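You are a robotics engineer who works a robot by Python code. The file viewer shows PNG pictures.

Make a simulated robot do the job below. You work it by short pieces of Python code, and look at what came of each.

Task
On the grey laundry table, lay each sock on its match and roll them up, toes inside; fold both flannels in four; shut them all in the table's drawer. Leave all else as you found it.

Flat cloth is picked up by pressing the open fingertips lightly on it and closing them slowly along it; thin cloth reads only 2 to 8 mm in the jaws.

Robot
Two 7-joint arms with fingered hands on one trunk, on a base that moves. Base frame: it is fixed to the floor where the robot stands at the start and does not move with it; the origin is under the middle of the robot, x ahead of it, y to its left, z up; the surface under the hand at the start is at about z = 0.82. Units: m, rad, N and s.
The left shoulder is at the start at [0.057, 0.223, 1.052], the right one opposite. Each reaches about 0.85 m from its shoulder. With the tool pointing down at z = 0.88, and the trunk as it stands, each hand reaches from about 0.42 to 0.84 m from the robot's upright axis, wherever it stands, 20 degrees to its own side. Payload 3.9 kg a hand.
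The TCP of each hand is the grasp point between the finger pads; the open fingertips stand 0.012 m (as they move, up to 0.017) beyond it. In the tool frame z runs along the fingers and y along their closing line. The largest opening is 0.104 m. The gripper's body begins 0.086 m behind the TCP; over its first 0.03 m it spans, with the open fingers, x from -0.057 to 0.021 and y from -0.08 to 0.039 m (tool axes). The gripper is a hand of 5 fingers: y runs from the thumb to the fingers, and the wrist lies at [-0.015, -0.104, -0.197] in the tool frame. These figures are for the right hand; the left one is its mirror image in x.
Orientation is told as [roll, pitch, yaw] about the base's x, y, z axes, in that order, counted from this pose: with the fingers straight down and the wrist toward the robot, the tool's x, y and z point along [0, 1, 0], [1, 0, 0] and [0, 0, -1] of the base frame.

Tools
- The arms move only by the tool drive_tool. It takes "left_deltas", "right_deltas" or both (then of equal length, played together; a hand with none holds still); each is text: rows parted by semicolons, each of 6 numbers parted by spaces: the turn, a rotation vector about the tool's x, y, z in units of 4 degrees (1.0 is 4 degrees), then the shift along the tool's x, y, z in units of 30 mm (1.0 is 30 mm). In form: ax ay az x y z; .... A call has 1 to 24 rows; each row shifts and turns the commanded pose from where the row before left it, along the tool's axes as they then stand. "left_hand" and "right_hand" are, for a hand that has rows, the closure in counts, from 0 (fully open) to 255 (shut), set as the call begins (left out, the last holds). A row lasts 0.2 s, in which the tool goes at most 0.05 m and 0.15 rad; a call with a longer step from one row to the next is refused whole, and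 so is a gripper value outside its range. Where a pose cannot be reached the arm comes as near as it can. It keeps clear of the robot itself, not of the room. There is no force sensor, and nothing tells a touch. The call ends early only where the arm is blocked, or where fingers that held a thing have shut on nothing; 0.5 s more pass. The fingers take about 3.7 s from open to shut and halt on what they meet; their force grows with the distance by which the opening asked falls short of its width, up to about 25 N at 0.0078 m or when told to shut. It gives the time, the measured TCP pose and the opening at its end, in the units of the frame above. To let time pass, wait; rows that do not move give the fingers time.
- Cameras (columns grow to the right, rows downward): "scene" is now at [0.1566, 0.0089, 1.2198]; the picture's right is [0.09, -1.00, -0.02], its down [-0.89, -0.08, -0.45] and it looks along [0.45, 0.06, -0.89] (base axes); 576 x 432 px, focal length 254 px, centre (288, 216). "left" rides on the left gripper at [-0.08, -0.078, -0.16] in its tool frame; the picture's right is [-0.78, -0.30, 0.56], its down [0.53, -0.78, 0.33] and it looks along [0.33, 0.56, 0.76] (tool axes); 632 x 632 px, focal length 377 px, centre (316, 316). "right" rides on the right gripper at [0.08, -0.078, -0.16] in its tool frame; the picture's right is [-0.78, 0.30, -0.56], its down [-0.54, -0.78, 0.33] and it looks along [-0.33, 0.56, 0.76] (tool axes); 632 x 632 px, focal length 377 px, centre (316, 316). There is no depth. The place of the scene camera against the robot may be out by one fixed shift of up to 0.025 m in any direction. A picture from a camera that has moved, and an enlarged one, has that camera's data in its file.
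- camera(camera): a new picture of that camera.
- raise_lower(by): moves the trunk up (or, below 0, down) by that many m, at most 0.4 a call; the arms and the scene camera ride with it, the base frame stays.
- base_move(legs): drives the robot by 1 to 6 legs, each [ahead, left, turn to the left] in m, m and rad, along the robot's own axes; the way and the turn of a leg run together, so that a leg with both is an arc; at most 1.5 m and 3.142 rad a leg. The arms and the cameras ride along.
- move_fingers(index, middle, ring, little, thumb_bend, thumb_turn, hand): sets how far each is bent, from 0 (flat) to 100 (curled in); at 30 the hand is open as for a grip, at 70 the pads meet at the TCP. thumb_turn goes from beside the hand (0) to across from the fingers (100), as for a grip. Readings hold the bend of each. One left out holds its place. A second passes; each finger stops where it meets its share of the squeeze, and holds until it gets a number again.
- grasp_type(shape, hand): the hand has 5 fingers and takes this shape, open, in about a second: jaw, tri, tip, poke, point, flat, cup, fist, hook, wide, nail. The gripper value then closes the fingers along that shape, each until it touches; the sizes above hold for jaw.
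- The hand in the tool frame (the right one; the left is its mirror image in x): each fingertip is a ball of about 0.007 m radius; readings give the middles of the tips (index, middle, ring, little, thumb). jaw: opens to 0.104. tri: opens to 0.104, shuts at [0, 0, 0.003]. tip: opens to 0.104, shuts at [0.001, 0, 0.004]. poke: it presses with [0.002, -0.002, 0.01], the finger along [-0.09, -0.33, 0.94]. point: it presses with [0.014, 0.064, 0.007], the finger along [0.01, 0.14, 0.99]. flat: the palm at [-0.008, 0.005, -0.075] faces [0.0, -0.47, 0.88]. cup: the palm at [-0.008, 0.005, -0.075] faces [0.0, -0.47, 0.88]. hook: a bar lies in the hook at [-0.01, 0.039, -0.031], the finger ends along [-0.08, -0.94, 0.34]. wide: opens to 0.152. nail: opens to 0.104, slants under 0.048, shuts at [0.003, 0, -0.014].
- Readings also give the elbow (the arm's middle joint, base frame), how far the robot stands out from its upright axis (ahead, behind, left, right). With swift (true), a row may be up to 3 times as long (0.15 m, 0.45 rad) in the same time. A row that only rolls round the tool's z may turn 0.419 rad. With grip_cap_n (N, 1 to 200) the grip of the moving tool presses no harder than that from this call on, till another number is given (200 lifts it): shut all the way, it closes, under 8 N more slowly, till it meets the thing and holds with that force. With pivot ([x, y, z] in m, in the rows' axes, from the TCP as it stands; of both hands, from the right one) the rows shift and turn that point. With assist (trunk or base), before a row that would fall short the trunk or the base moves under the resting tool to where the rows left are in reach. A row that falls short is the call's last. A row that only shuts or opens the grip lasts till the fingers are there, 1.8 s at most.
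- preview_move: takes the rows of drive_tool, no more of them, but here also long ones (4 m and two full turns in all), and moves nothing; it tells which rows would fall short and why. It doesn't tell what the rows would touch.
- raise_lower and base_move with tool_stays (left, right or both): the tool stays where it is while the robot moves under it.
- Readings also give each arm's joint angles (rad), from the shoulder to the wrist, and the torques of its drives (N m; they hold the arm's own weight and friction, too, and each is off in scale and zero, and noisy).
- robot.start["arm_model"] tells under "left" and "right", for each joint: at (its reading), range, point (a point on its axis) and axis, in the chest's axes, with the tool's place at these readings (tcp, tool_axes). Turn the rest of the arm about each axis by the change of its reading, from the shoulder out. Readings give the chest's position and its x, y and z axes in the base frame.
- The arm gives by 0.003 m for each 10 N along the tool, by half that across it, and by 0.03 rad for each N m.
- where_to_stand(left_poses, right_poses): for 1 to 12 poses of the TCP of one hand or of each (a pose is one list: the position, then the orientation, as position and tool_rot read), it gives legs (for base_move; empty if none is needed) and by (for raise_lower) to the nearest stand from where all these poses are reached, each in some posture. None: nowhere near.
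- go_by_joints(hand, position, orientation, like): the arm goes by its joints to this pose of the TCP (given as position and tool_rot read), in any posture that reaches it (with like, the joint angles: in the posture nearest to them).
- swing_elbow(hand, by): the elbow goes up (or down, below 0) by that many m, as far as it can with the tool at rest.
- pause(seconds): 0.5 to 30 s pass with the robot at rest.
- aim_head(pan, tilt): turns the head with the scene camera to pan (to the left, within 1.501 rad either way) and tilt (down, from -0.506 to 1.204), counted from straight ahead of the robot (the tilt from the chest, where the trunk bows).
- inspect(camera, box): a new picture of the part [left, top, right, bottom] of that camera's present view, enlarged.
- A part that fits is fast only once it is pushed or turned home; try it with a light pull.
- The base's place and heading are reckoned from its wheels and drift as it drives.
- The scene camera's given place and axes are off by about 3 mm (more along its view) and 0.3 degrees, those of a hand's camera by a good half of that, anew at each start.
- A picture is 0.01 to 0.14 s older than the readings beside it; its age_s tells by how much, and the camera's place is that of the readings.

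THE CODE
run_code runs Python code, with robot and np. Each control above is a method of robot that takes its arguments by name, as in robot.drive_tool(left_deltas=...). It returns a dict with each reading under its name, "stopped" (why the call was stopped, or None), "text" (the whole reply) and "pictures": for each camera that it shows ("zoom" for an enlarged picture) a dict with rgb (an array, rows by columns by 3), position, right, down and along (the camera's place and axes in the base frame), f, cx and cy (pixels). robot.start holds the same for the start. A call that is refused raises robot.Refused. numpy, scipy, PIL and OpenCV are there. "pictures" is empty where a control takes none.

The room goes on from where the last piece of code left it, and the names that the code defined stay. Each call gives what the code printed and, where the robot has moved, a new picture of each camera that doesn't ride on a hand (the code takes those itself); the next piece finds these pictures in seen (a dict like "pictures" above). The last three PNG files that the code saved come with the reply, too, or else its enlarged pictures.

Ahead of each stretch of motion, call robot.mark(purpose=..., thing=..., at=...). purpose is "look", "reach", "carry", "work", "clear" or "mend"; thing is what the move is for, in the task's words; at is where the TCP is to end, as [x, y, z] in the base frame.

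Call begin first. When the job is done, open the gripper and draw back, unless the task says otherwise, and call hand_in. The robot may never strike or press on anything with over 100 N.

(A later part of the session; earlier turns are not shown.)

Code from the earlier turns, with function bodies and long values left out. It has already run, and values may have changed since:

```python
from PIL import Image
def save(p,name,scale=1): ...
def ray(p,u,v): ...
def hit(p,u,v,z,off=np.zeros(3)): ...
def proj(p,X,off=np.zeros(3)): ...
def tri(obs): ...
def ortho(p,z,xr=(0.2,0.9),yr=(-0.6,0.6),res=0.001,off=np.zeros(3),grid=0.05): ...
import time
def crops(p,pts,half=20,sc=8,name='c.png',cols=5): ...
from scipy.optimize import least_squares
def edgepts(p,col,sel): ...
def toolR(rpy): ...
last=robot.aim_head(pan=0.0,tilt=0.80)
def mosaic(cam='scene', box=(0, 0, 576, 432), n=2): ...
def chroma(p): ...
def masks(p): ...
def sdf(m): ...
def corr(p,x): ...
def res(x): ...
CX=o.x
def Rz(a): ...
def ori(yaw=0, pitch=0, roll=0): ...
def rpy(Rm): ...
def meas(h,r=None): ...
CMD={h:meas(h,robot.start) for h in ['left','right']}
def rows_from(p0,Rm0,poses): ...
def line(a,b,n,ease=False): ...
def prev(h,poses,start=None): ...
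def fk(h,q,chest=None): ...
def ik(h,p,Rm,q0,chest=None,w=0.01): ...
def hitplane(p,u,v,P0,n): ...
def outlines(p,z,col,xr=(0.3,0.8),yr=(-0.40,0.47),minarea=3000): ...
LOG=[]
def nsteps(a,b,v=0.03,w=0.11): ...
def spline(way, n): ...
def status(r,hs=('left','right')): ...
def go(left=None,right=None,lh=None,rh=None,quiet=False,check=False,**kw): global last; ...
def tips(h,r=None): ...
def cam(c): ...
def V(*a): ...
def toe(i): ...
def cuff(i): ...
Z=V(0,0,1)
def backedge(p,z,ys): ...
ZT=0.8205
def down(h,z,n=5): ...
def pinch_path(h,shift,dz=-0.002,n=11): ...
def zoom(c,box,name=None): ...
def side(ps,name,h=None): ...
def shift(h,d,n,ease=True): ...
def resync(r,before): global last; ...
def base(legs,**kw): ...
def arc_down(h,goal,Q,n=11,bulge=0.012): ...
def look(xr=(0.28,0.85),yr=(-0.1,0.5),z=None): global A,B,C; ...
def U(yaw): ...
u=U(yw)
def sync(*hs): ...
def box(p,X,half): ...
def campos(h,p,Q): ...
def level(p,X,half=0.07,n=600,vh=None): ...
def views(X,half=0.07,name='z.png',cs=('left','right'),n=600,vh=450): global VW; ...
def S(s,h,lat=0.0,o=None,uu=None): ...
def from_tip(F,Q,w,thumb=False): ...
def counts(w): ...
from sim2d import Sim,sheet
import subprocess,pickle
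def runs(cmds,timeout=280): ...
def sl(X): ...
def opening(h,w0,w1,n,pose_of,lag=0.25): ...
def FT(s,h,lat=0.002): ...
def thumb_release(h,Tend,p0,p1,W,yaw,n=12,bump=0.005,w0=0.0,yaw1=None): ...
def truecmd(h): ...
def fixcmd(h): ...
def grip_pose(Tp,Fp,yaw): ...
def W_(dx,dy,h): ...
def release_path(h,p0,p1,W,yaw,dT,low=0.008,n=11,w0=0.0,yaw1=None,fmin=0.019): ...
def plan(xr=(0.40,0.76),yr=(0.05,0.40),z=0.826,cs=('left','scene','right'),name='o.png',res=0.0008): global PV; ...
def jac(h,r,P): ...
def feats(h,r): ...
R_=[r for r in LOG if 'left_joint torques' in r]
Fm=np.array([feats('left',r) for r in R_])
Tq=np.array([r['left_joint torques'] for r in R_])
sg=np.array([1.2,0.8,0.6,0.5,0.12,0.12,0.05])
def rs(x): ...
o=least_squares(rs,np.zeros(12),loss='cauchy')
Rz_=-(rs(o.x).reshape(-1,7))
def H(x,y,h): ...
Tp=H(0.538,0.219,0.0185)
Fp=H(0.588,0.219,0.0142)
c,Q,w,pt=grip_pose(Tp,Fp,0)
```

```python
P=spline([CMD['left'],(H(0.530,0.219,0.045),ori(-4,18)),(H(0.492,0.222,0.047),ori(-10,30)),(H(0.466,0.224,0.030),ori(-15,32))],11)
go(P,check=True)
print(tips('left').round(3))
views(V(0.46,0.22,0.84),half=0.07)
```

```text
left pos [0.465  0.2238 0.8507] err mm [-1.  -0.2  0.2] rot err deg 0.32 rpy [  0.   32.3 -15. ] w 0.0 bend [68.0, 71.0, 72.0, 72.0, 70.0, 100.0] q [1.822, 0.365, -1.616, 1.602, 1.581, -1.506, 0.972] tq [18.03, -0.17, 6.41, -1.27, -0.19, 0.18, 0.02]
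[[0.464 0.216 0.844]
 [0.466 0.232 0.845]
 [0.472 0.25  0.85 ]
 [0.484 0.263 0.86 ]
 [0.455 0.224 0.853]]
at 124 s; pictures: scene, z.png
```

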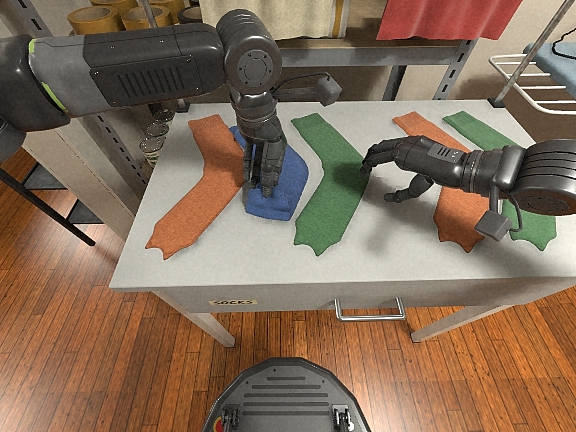

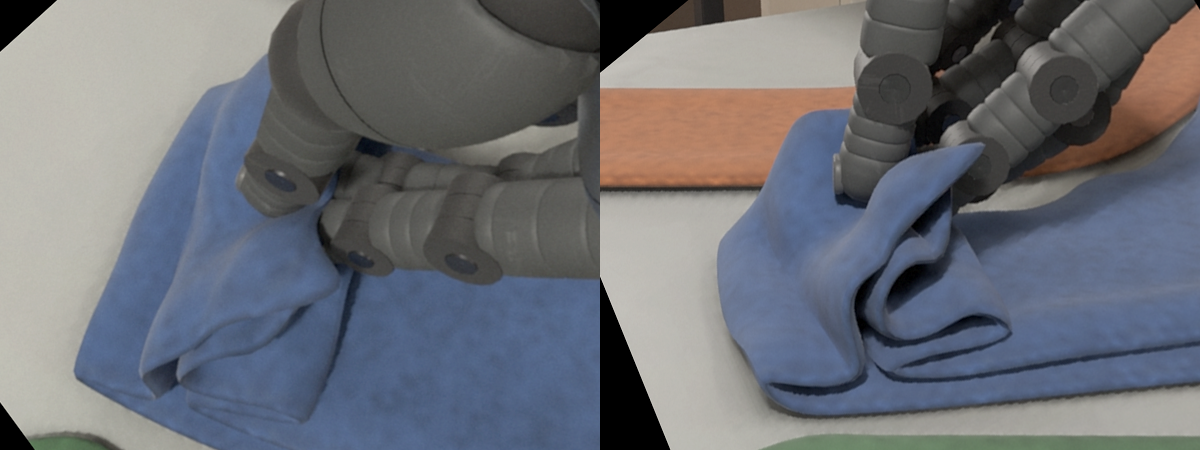

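```python
P=spline([CMD['left'],(H(0.452,0.227,0.065),ori(-16,20)),(H(0.432,0.232,0.103),ori(-18,8))],8)
go(P,check=True,quiet=True)
views(V(0.45,0.22,0.86),half=0.09,name='z0.png')
P=spline([CMD['left'],(H(0.408,0.240,0.080),ori(-18,2)),(H(0.397,0.243,0.057),ori(-18,2)),(H(0.425,0.234,0.053),ori(-18,22)),(H(0.458,0.224,0.031),ori(-18,36))],14)
go(P,check=True)
views(V(0.45,0.22,0.84),half=0.07)
```

```text
left pos [0.457  0.2242 0.852 ] err mm [-1.   0.2  0.5] rot err deg 0.18 rpy [  0.1  36.1 -17.8] w 0.0 bend [68.0, 71.0, 72.0, 72.0, 70.0, 100.0] q [1.834, 0.342, -1.634, 1.562, 1.648, -1.532, 0.902] tq [18.24, -0.8, 6.76, -1.79, 0.03, 0.03, 0.02]
at 130 s; pictures: scene, z0.png, z.png
```

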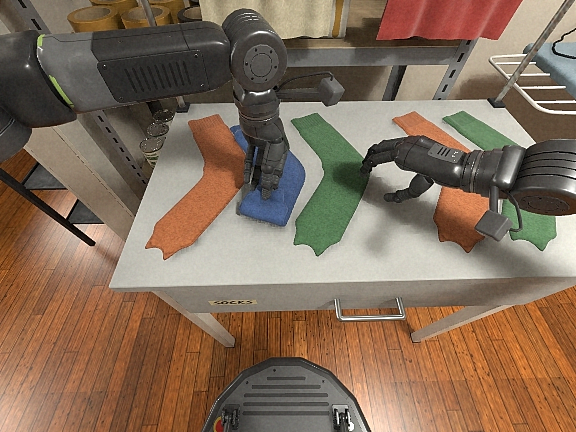

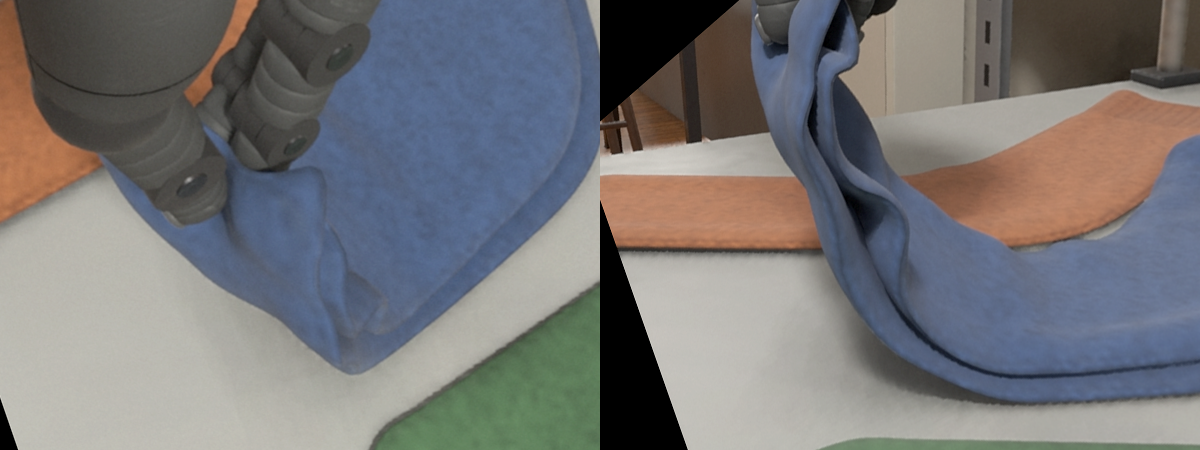

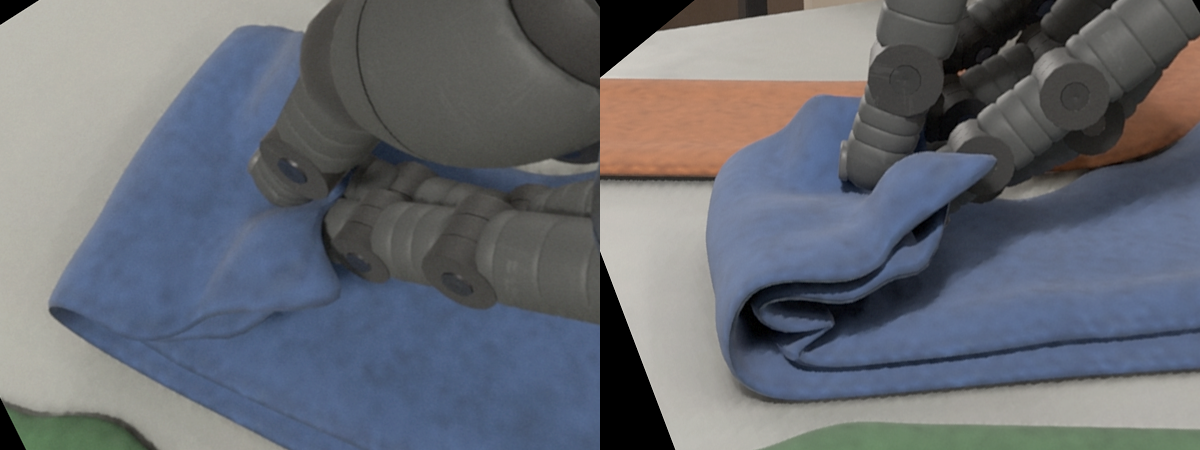

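```python
robot.mark(purpose='work',thing='blue socks, rolling',at=[0.45,0.225,0.865])
go(release_path('left',36,-5,0.032,-18,[-0.012,0.004,0.008],low=0.003,n=9),lh=counts(0.032),check=True)
print(tips('left').round(3))
views(V(0.445,0.225,0.835),half=0.06)
plan(xr=(0.36,0.60),yr=(0.10,0.34),z=0.832,cs=('left','scene'),res=0.0006)
```

```text
left pos [0.4604 0.2194 0.8689] err mm [-0.6 -0.7  0.8] rot err deg 0.45 rpy [  0.   -4.6 -17.8] w 0.0306 bend [57.0, 58.0, 58.0, 58.0, 58.0, 100.0] q [1.873, 0.562, -1.698, 2.169, 0.913, -1.299, 1.429] tq [15.67, -0.17, 6.45, -1.02, -0.91, 0.11, 0.14]
[[0.481 0.207 0.866]
 [0.486 0.223 0.867]
 [0.491 0.239 0.871]
 [0.496 0.253 0.883]
 [0.438 0.226 0.864]]
at 133 s; pictures: scene, z.png, o.png
```

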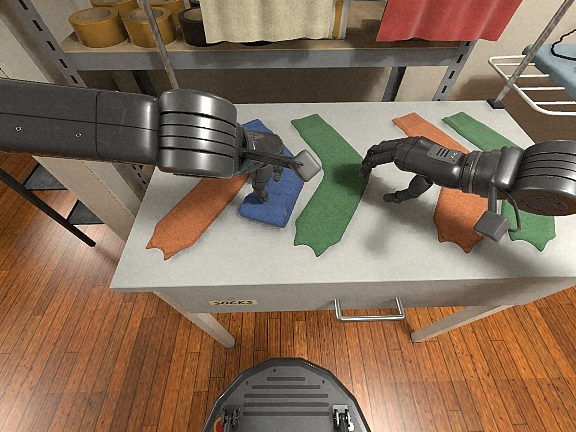

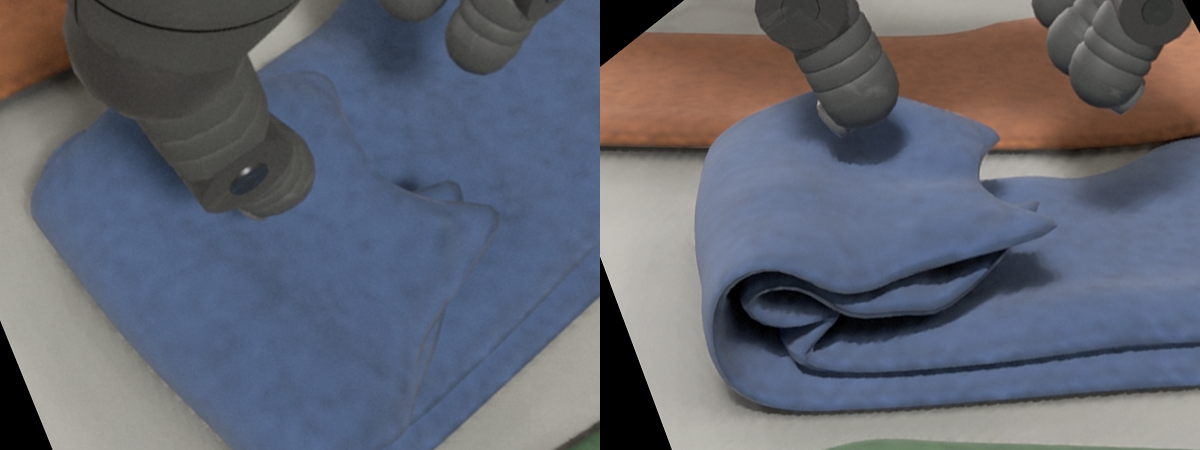

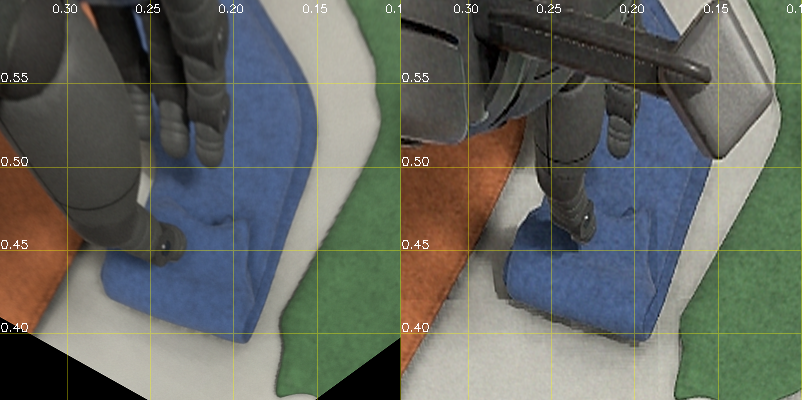

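```python
src=open('sim2d.py').read()
if 'qpos_spring' not in src:
    src=src.replace("mujoco.mj_step(s.m,s.d)\n","mujoco.mj_step(s.m,s.d)\n            if i%10==0:\n                e=s.d.qpos[s.ji]-s.m.qpos_spring[s.ji]; s.m.qpos_spring[s.ji]+=0.3*(e-np.clip(e,-s.qy,s.qy))\n")
    src=src.replace("s.frames=[];","s.frames=[]; s.qy=1.15; s.ji=np.concatenate([L*(N+2)+np.arange(3,N+2) for L in range(layers)]);")
    open('sim2d.py','w').write(src)
open('exp8.py','w').write('''
from exp4 import *
zz=lambda p:np.array([-np.sin(p*D),-np.cos(p*D)]); yy=lambda p:np.array([np.cos(p*D),-np.sin(p*D)])
def fgo(s,F,p,g,w=None,T=0.2):
    c=np.array(F)-yy(p)*(g/2+0.007)-zz(p)*0.004; s.go(c[0],c[1],p,w,T=T)
def tgo(s,Tp,p,w,T=0.2):
    c=np.array(Tp)+yy(p)*(w/2+0.007)-zz(p)*0.003; s.go(c[0],c[1],p,w,T=T)
def grip(s,reach,hF):
    a,b,h=s.lump(); Tp=np.array([a-0.009,0.0075]); Fp=np.array([a+reach,hF])
    d=Fp-Tp; w=np.linalg.norm(d)-0.014; pp=-np.degrees(np.arctan2(d[1],d[0])); c=(Tp+Fp)/2-zz(pp)*0.0035
    s.put(hx=c[0]-0.004,hz=c[1]+0.05,hp=pp*D,f=w/2); s.go(c[0],c[1],T=0.22)
    fgo(s,Fp,pp,0.008,0.004,T=0.45); s.go(w=-0.004,T=0.1); g=max(s.width(),0); s.snap('g%.3f'%g); return Fp,pp,g
def flip(s,reach=0.036,hF=0.018,up=0.042,adv=0.045,p1=52,prel=15,hlow=0.017,push=0.012,hp=0.028):
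    Fp,pp,g=grip(s,reach,hF); x=Fp[0]
    fgo(s,(x+0.1*adv,up*0.85),pp+28,g); fgo(s,(x+0.55*adv,up),38,g); fgo(s,(x+0.9*adv,(up+hlow)/2),p1,g,T=0.15); fgo(s,(x+adv,hlow),p1,g,T=0.15); s.snap('f')
    fgo(s,(x+adv,hlow),prel,g,T=0.25)
    Tp=s.c[:2]-yy(prel)*(g/2+0.007)+zz(prel)*0.003; s.c[6]=g/2; s.snap('back')
    tgo(s,(Tp[0]+push,max(hp,Tp[1])),min(prel,8),g+0.03,T=0.35); tgo(s,(Tp[0]+push,0.06),0,g+0.03,T=0.15); s.put(hz=0.3); s.go(T=0.25); s.snap('free')
if __name__=='__main__':
    fr=[]
    for kws in eval(sys.argv[2]):
        s=Sim(Lb=0.0145,mt=0.28,mc=0.8,N=48,seg=0.008,fl=0.12); fold(s,0.042,R=0.013); s.snap()
        st=(s.d.qpos.copy(),s.c.copy(),s.m.qpos_spring.copy()); f0=s.frames[-1]
        for kw in kws:
            s.d.qpos[:]=st[0]; s.d.qvel[:]=0; s.c=st[1].copy(); s.m.qpos_spring[:]=st[2]; s.frames=[]; mujoco.mj_forward(s.m,s.d)
            flip(s,**kw); fr+=s.frames
    pickle.dump(fr,open(f'e1_{sys.argv[1]}.pk','wb')); pickle.dump([f0],open('f0.pk','wb'))
''')
t0=time.time(); runs(['exp8.py a [[dict(),dict(prel=35),dict(adv=0.03),dict(adv=0.06,up=0.05)]]','exp8.py b [[dict(reach=0.028),dict(reach=0.028,adv=0.06,up=0.055,prel=30),dict(reach=0.046),dict(reach=0.046,adv=0.03,up=0.035,prel=35)]]'],timeout=400)
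sheet(sum([pickle.load(open(f'{m}.pk','rb')) for m in ('e1_a','e1_b','f0')],[]),'sim.png',cols=8); print(time.time()-t0)
```

```text
79.7688479423523
at 133 s; pictures: sim.png
```

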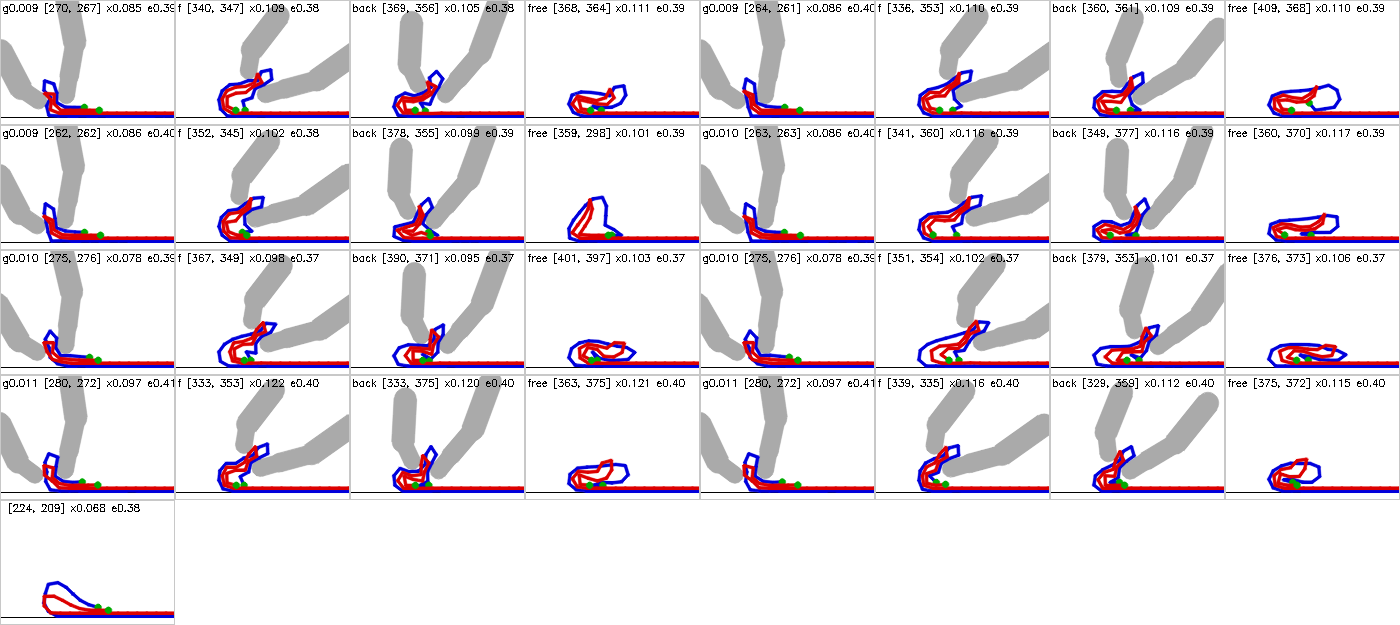

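```python
def fpose(F,yaw,pt,g): 
    Q=ori(yaw,pt); return (F-Q@V(0,g/2+0.007,0.004),Q)
def rgrip(h,O,yaw,reach,hF,lat=-0.002,n=8,back=0.010):
    uu=U(yaw); Tp=S(-back,0.0073,lat,O,uu); Fp=S(reach,hF,lat,O,uu)
    c,Q,w,pt=grip_pose(Tp,Fp,yaw)
    top=max(CMD[h][0][2]-0.004,c[2]+0.028)
    way=[CMD[h],(V(c[0],c[1],top)-uu*0.004,Q),(c,Q)]
    n=max(n,int(np.ceil(1.3*sum(nsteps(way[i],way[i+1]) for i in range(2)))))
    k='lh' if h=='left' else 'rh'
    go(**{h:spline(way,n),k:counts(w)},check=True,quiet=True)
    go(**{h:line(CMD[h],(c+Q[:,1]*(w-0.008)/2,Q),int(np.ceil(w/0.028/0.2))+1),k:255},quiet=True)
    T=tips(h); g=np.linalg.norm((T[:2].mean(0)-T[4]))-0.014
    print('grip w',round(w,3),'pitch',round(pt),'gap',round(g,4),'width',last[h+'_width'],'bend',last[h+'_bend'])
    return Fp,pt,max(g,0.0)
def rflip(h,Fp,yaw,pt,g,up=0.042,adv=0.045,p1=52,prel=20,hlow=0.019,yaw1=None,drag=V(0,0,0),n=None):
    yaw1=yaw if yaw1 is None else yaw1; uu=U((yaw+yaw1)/2); B_=V(Fp[0],Fp[1],ZT)
    Y=lambda t:yaw+(yaw1-yaw)*t
    way=[CMD[h]]
    if np.linalg.norm(drag)>0: way.append(fpose(B_+drag*0.6+Z*(Fp[2]-ZT+0.4*(up*0.85-Fp[2]+ZT)),Y(0.3),pt+10,g))
    B_=B_+drag
    way+=[fpose(B_+uu*0.1*adv+Z*up*0.85,Y(0.6),pt+28,g),fpose(B_+uu*0.55*adv+Z*up,Y(0.9),38,g),fpose(B_+uu*0.9*adv+Z*(up+hlow)/2,Y(1),p1-2,g),fpose(B_+uu*adv+Z*hlow,Y(1),p1,g)]
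    n=n or 17+int(np.linalg.norm(drag)/0.025)
    go(**{h:spline(way,n)},check=True,quiet=True)
    return B_+uu*adv+Z*hlow
def rfree(h,F,yaw,p1,g,prel=20,W=0.034,push=0.010,hp=0.032,hend=0.052):
    k='lh' if h=='left' else 'rh'; uu=U(yaw)
    m=int(np.ceil((p1-prel)/6.5))
    go(**{h:[fpose(F,yaw,p1+(prel-p1)*i/m,g) for i in range(1,m+1)]},quiet=True)
    T0_=tips(h)[4]; P=[]; n=8
    for i in range(1,n+1):
        t=i/n; w=min(W+g,g+max(0,0.028*(0.2*i-0.1))); Q=ori(yaw,prel+(-4-prel)*min(1,i/6))
        T=T0_+uu*push*min(1,i/4); T[2]=max(T0_[2],ZT+hp*min(1,i/3)) if i<=5 else max(T0_[2],ZT+hp)+(ZT+hend-max(T0_[2],ZT+hp))*(i-5)/3
        c=from_tip(T,Q,w,thumb=True); Ft=c+Q@V(0,w/2+0.007,0.004)
        if Ft[2]<F[2]: c=c+Z*(F[2]-Ft[2])
        P.append((c,Q))
    go(**{h:P,k:counts(W+g)},quiet=True)
yw=-17
Fp,pt,g=rgrip('left',V(0.408,0.234,0),yw,0.037,0.018)
views(V(0.44,0.225,0.835),half=0.06,name='z0.png')
F=rflip('left',Fp,yw,pt,g)
views(V(0.465,0.22,0.835),half=0.06)
```

```text
grip w 0.034 pitch -13 gap 0.0029 width 0.0 bend [69.0, 70.0, 72.0, 72.0, 67.0, 100.0]
at 141 s; pictures: scene, z0.png, z.png
```

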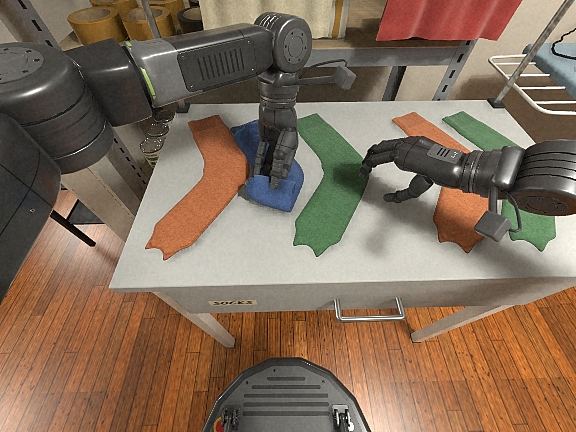

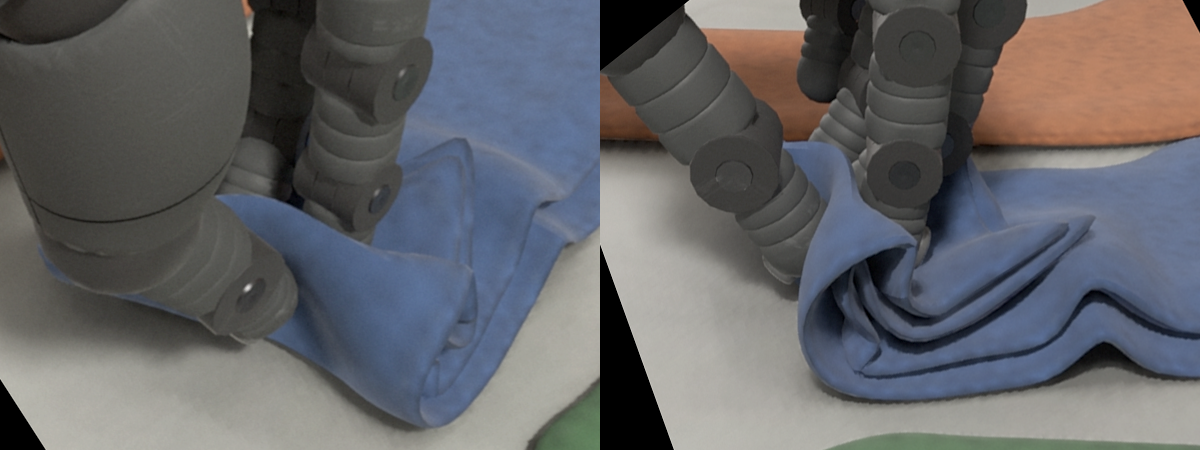

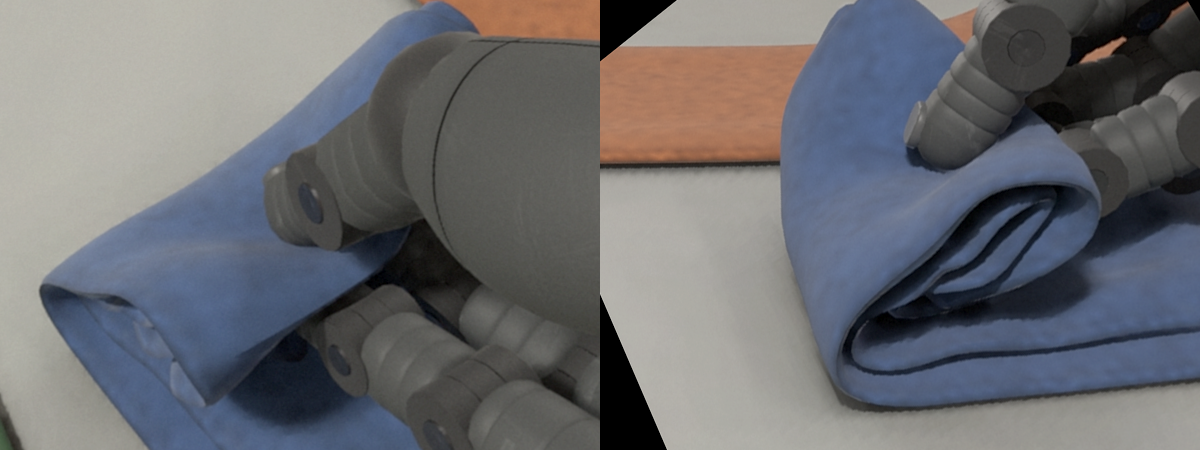

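```python
rfree('left',F,yw,52,g,prel=22)
views(V(0.465,0.22,0.835),half=0.06)
plan(xr=(0.38,0.68),yr=(0.08,0.36),z=0.832,cs=('left','scene'),res=0.0007)
```

```text
at 144 s; pictures: scene, z.png, o.png
```

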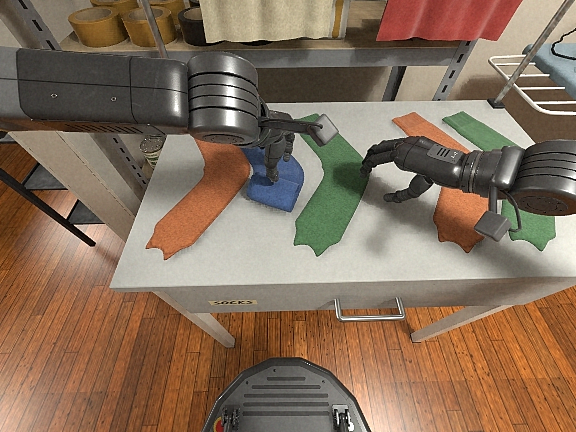

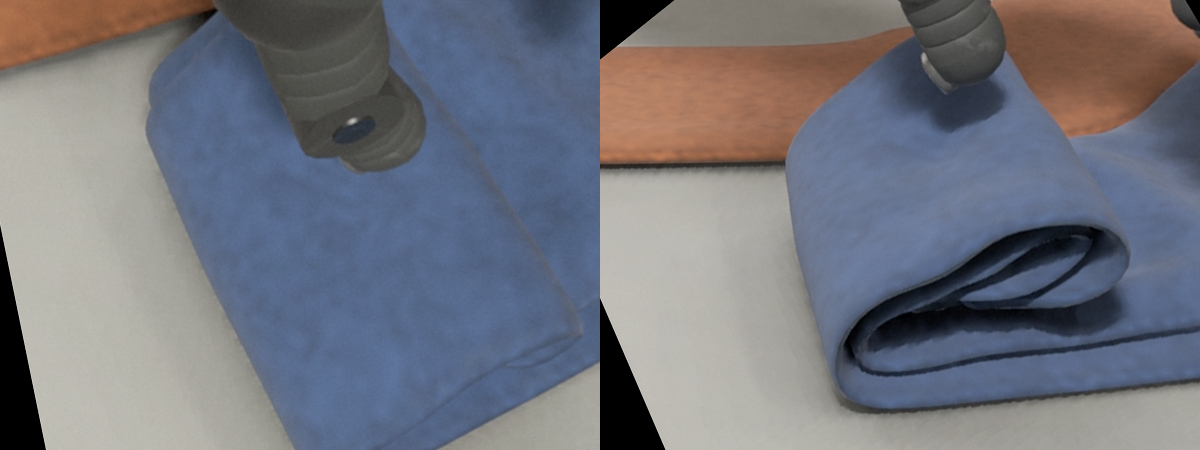

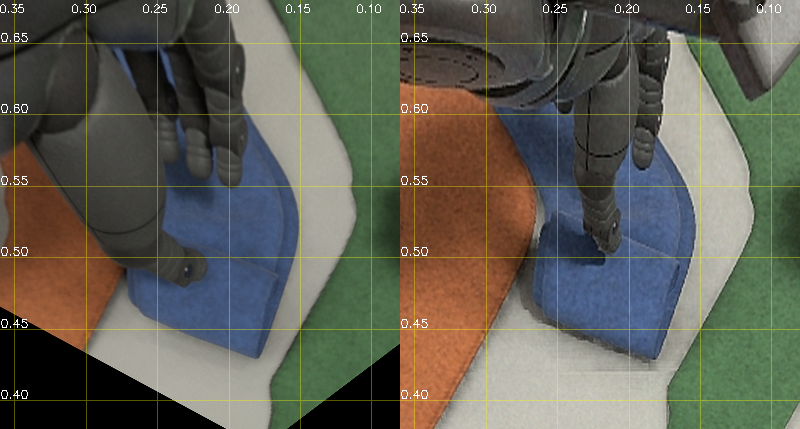

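```python
yw=-18
Fp,pt,g=rgrip('left',V(0.443,0.221,0),yw,0.041,0.0225)
views(V(0.475,0.215,0.835),half=0.06,name='z0.png')
F=rflip('left',Fp,yw,pt,g,up=0.044,adv=0.042,yaw1=2,hlow=0.021,drag=V(-0.015,0,0))
views(V(0.495,0.21,0.835),half=0.06)
```

```text
grip w 0.039 pitch -17 gap 0.0049 width 0.0 bend [70.0, 70.0, 71.0, 72.0, 69.0, 100.0]
at 153 s; pictures: scene, z0.png, z.png
```

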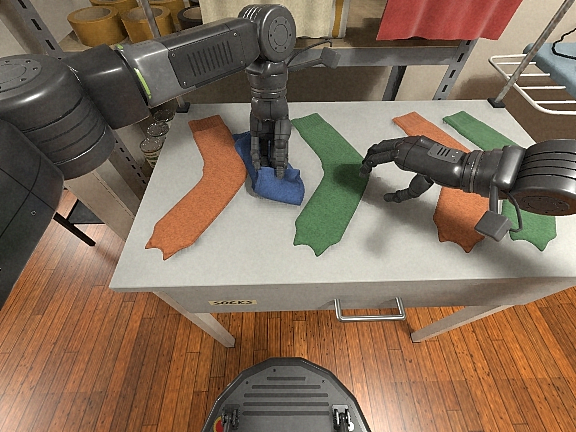

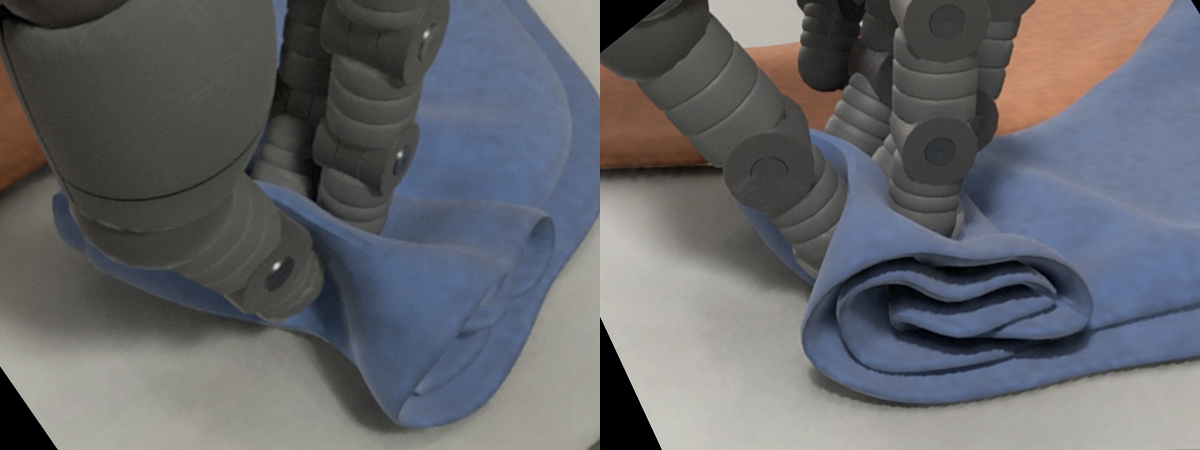

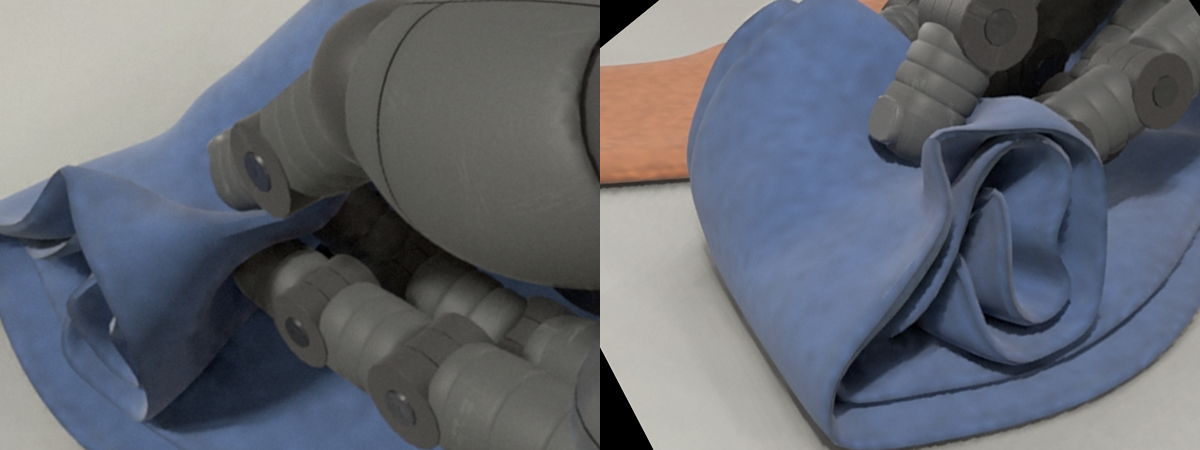

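```python
rfree('left',F,2,52,g,prel=40,push=0.020,hp=0.036,hend=0.060)
views(V(0.50,0.21,0.835),half=0.06)
plan(xr=(0.40,0.72),yr=(0.08,0.36),z=0.832,cs=('left','scene'),res=0.0007)
```

```text
at 156 s; pictures: scene, z.png, o.png
```

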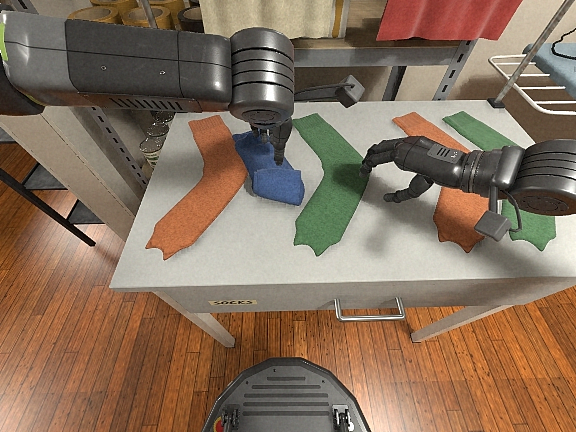

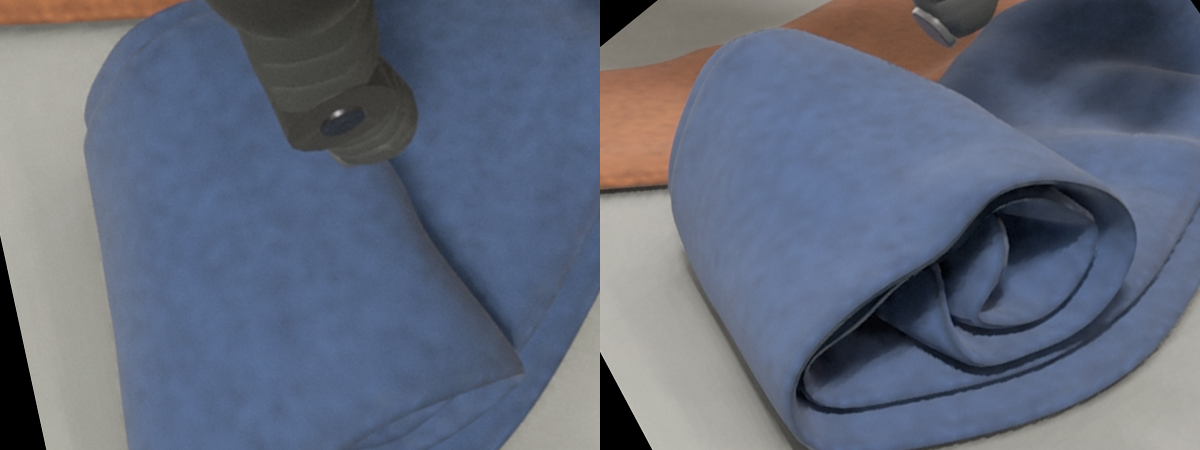

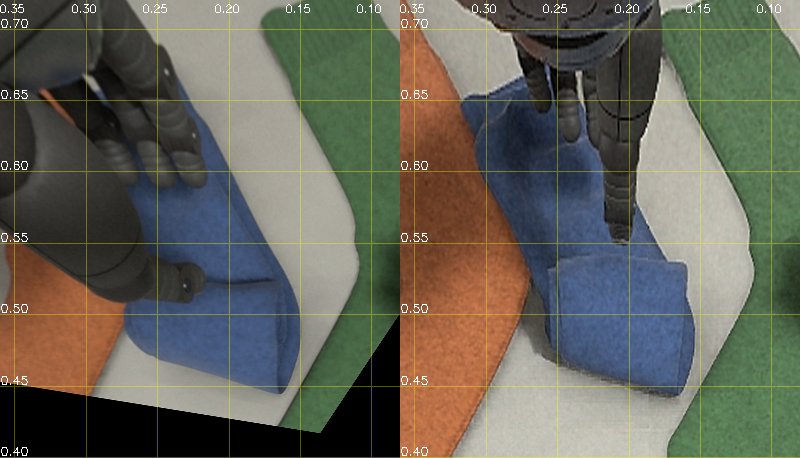

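```python
open('exp9.py','w').write('''
from exp8 import *
from exp5 import wstroke
def save(s): return (s.d.qpos.copy(),s.c.copy(),s.m.qpos_spring.copy())
def load(s,st): s.d.qpos[:]=st[0]; s.d.qvel[:]=0; s.c=st[1].copy(); s.m.qpos_spring[:]=st[2]; s.frames=[]; mujoco.mj_forward(s.m,s.d)
if __name__=='__main__':
    s=Sim(Lb=0.016,mt=0.25,mc=0.8,N=52,seg=0.008,fl=0.1); s.qy=1.3; fold(s,0.045,R=0.014); flip(s,reach=0.04); flip(s,reach=0.041,hF=0.0225,up=0.044,adv=0.042,prel=40,push=0.02,hp=0.036,hlow=0.021)
    fr=[s.frames[3],s.frames[-1]]; st=save(s)
    for kw in eval(sys.argv[2]):
        load(s,st)
        if 'al' in kw:
            for k in range(3): wstroke(s,**kw)
            fr+=s.frames
        else:
            for k in range(3): flip(s,**dict(kw,hF=kw['hF']+0.003*k))
            fr+=[f for i,f in enumerate(s.frames) if i%2==1]
    pickle.dump(fr,open(f'e1_{sys.argv[1]}.pk','wb'))
''')
t0=time.time(); runs(['exp9.py a [dict(al=0,dep=0.006,L=0.16),dict(al=10,dep=0.008),dict(al=15,dep=0.012),dict(reach=0.04,hF=0.026,up=0.045,adv=0.045,prel=40,push=0.02,hp=0.036,hlow=0.021)]'.replace('L=0.16','L=0.16'),'exp9.py b [dict(reach=0.033,hF=0.026,up=0.055,adv=0.07,prel=50,p1=56,push=0.02,hp=0.036,hlow=0.021),dict(reach=0.042,hF=0.026,up=0.052,adv=0.06,prel=50,p1=60,push=0.025,hp=0.036,hlow=0.019)]'],timeout=600)
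sheet(sum([pickle.load(open(f'{m}.pk','rb'))[2:] for m in ('e1_a','e1_b')],[])+pickle.load(open('e1_a.pk','rb'))[:2],'sim.png',cols=6); print(time.time()-t0)
```

```text
185.12090229988098
at 156 s; pictures: sim.png
```

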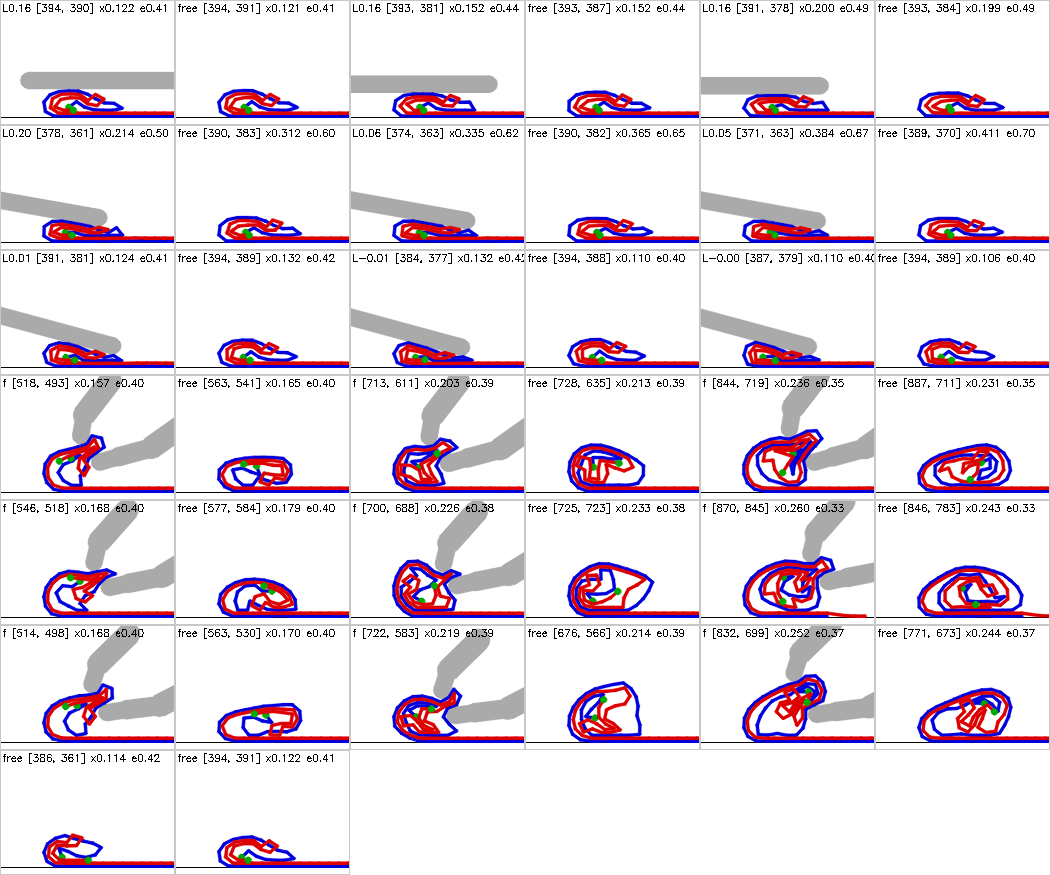

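```python
yw=-10
Fp,pt,g=rgrip('left',V(0.458,0.211,0),yw,0.040,0.0245)
F=rflip('left',Fp,yw,pt,g,up=0.048,adv=0.052,yaw1=22,hlow=0.021,drag=V(-0.027,-0.004,0))
views(V(0.50,0.20,0.835),half=0.065,name='z0.png')
rfree('left',F,22,52,g,prel=45,push=0.020,hp=0.040,hend=0.066)
views(V(0.51,0.20,0.835),half=0.065)
plan(xr=(0.40,0.72),yr=(0.08,0.36),z=0.832,cs=('left','scene'),res=0.0007)
```

```text
grip w 0.039 pitch -19 gap 0.0046 width 0.0 bend [68.0, 70.0, 71.0, 72.0, 67.0, 100.0]
at 169 s; pictures: scene, z0.png, z.png, o.png
```

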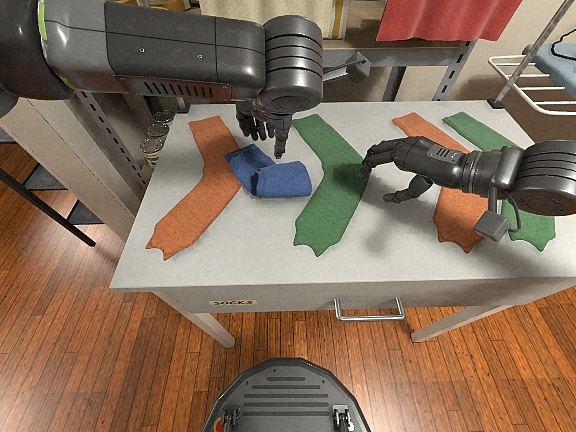

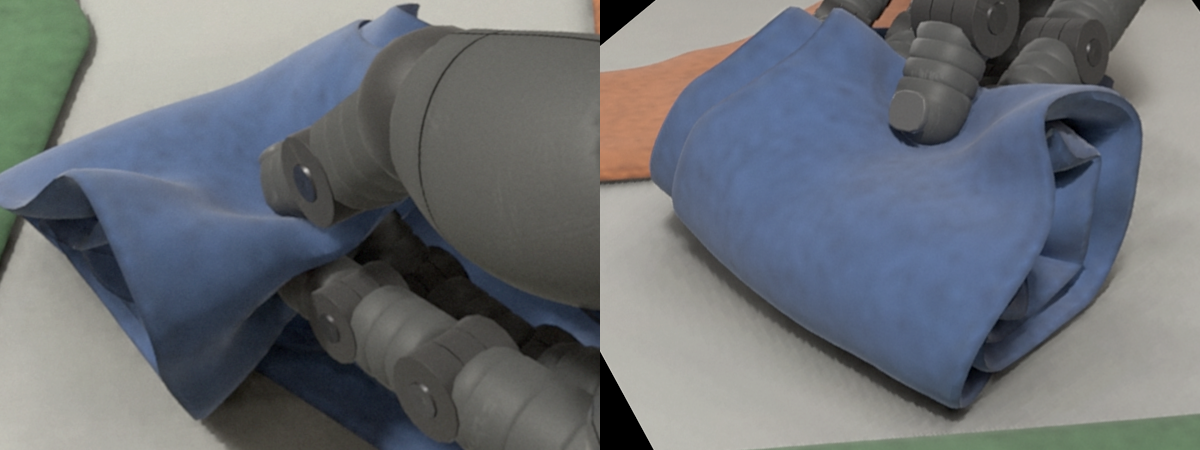

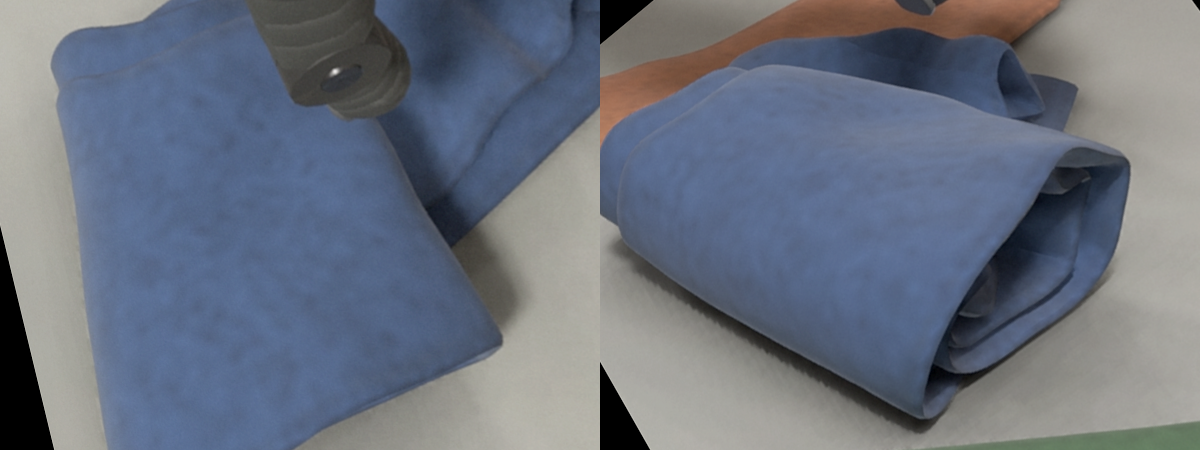

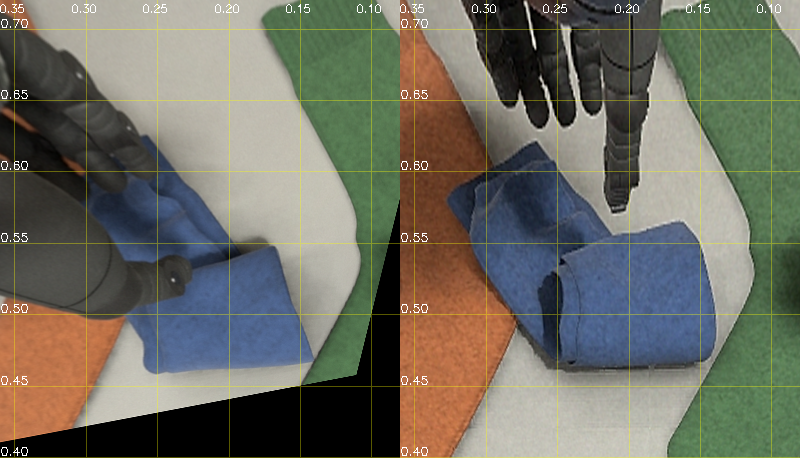

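```python
def rflip(h,Fp,yaw,pt,g,up=0.042,adv=0.045,p1=52,hlow=0.019,yaw1=None,drag=V(0,0,0),n=None,dirn=None,yawd=None):
    yaw1=yaw if yaw1 is None else yaw1; yawd=yaw if yawd is None else yawd
    uu=U((yawd+yaw1)/2 if dirn is None else dirn); B_=V(Fp[0],Fp[1],ZT); h0=Fp[2]-ZT
    Y=lambda t:yawd+(yaw1-yawd)*t
    way=[CMD[h]]
    if np.linalg.norm(drag)>0: way.append(fpose(B_+drag*0.75+Z*(h0+0.3*(up*0.85-h0)),yaw+(yawd-yaw)*0.75,pt+8,g))
    B_=B_+drag
    way+=[fpose(B_+uu*0.1*adv+Z*up*0.85,Y(0.15),pt+28,g),fpose(B_+uu*0.55*adv+Z*up,Y(0.6),38,g),fpose(B_+uu*0.9*adv+Z*(up+hlow)/2,Y(0.95),p1-2,g),fpose(B_+uu*adv+Z*hlow,Y(1),p1,g)]
    n=n or 17+int(np.linalg.norm(drag)/0.025)+int(abs(yaw1-yaw)/25)
    go(**{h:spline(way,n)},check=True,quiet=True)
    return B_+uu*adv+Z*hlow
yw=5
Fp,pt,g=rgrip('left',V(0.464,0.198,0),yw,0.044,0.0265,lat=-0.008)
F=rflip('left',Fp,yw,pt,g,up=0.062,adv=0.082,yaw1=46,hlow=0.022,drag=V(-0.042,-0.020,0),dirn=32)
views(V(0.52,0.21,0.835),half=0.075)
plan(xr=(0.40,0.68),yr=(0.08,0.36),z=0.832,cs=('left','scene'),res=0.0007)
```

```text
grip w 0.043 pitch -20 gap 0.0111 width 0.0 bend [68.0, 70.0, 71.0, 72.0, 68.0, 100.0]
at 178 s; pictures: scene, z.png, o.png
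```

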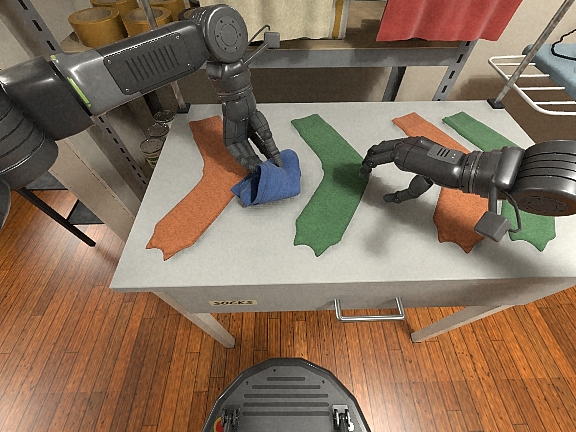

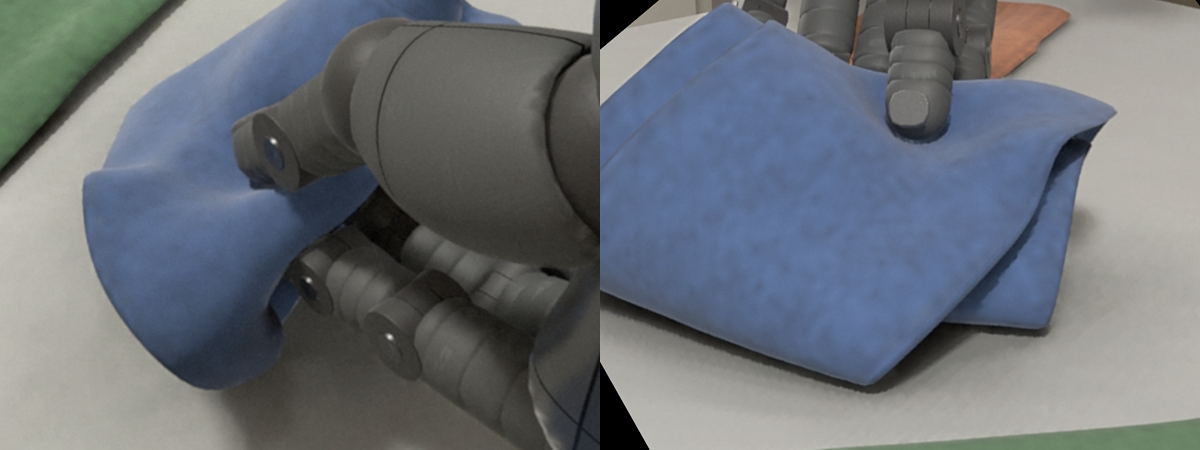

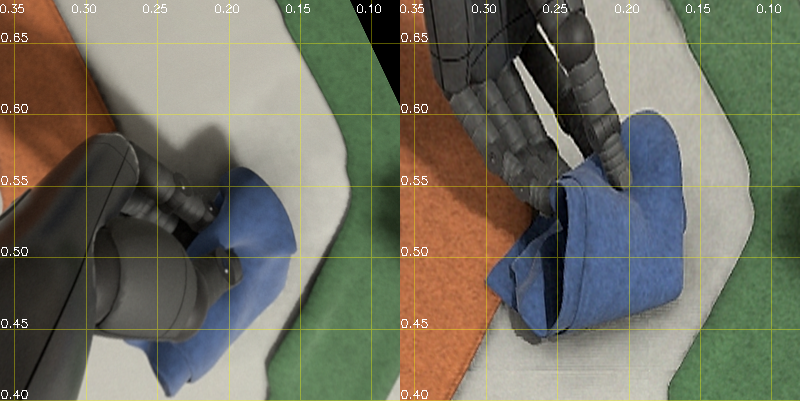

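```python
rfree('left',F,46,52,g,prel=45,push=0.012,hp=0.042,hend=0.075)
views(V(0.505,0.22,0.84),half=0.085)
plan(xr=(0.40,0.68),yr=(0.08,0.36),z=0.835,cs=('left','scene'),res=0.0006)
```

```text
at 181 s; pictures: scene, z.png, o.png
```

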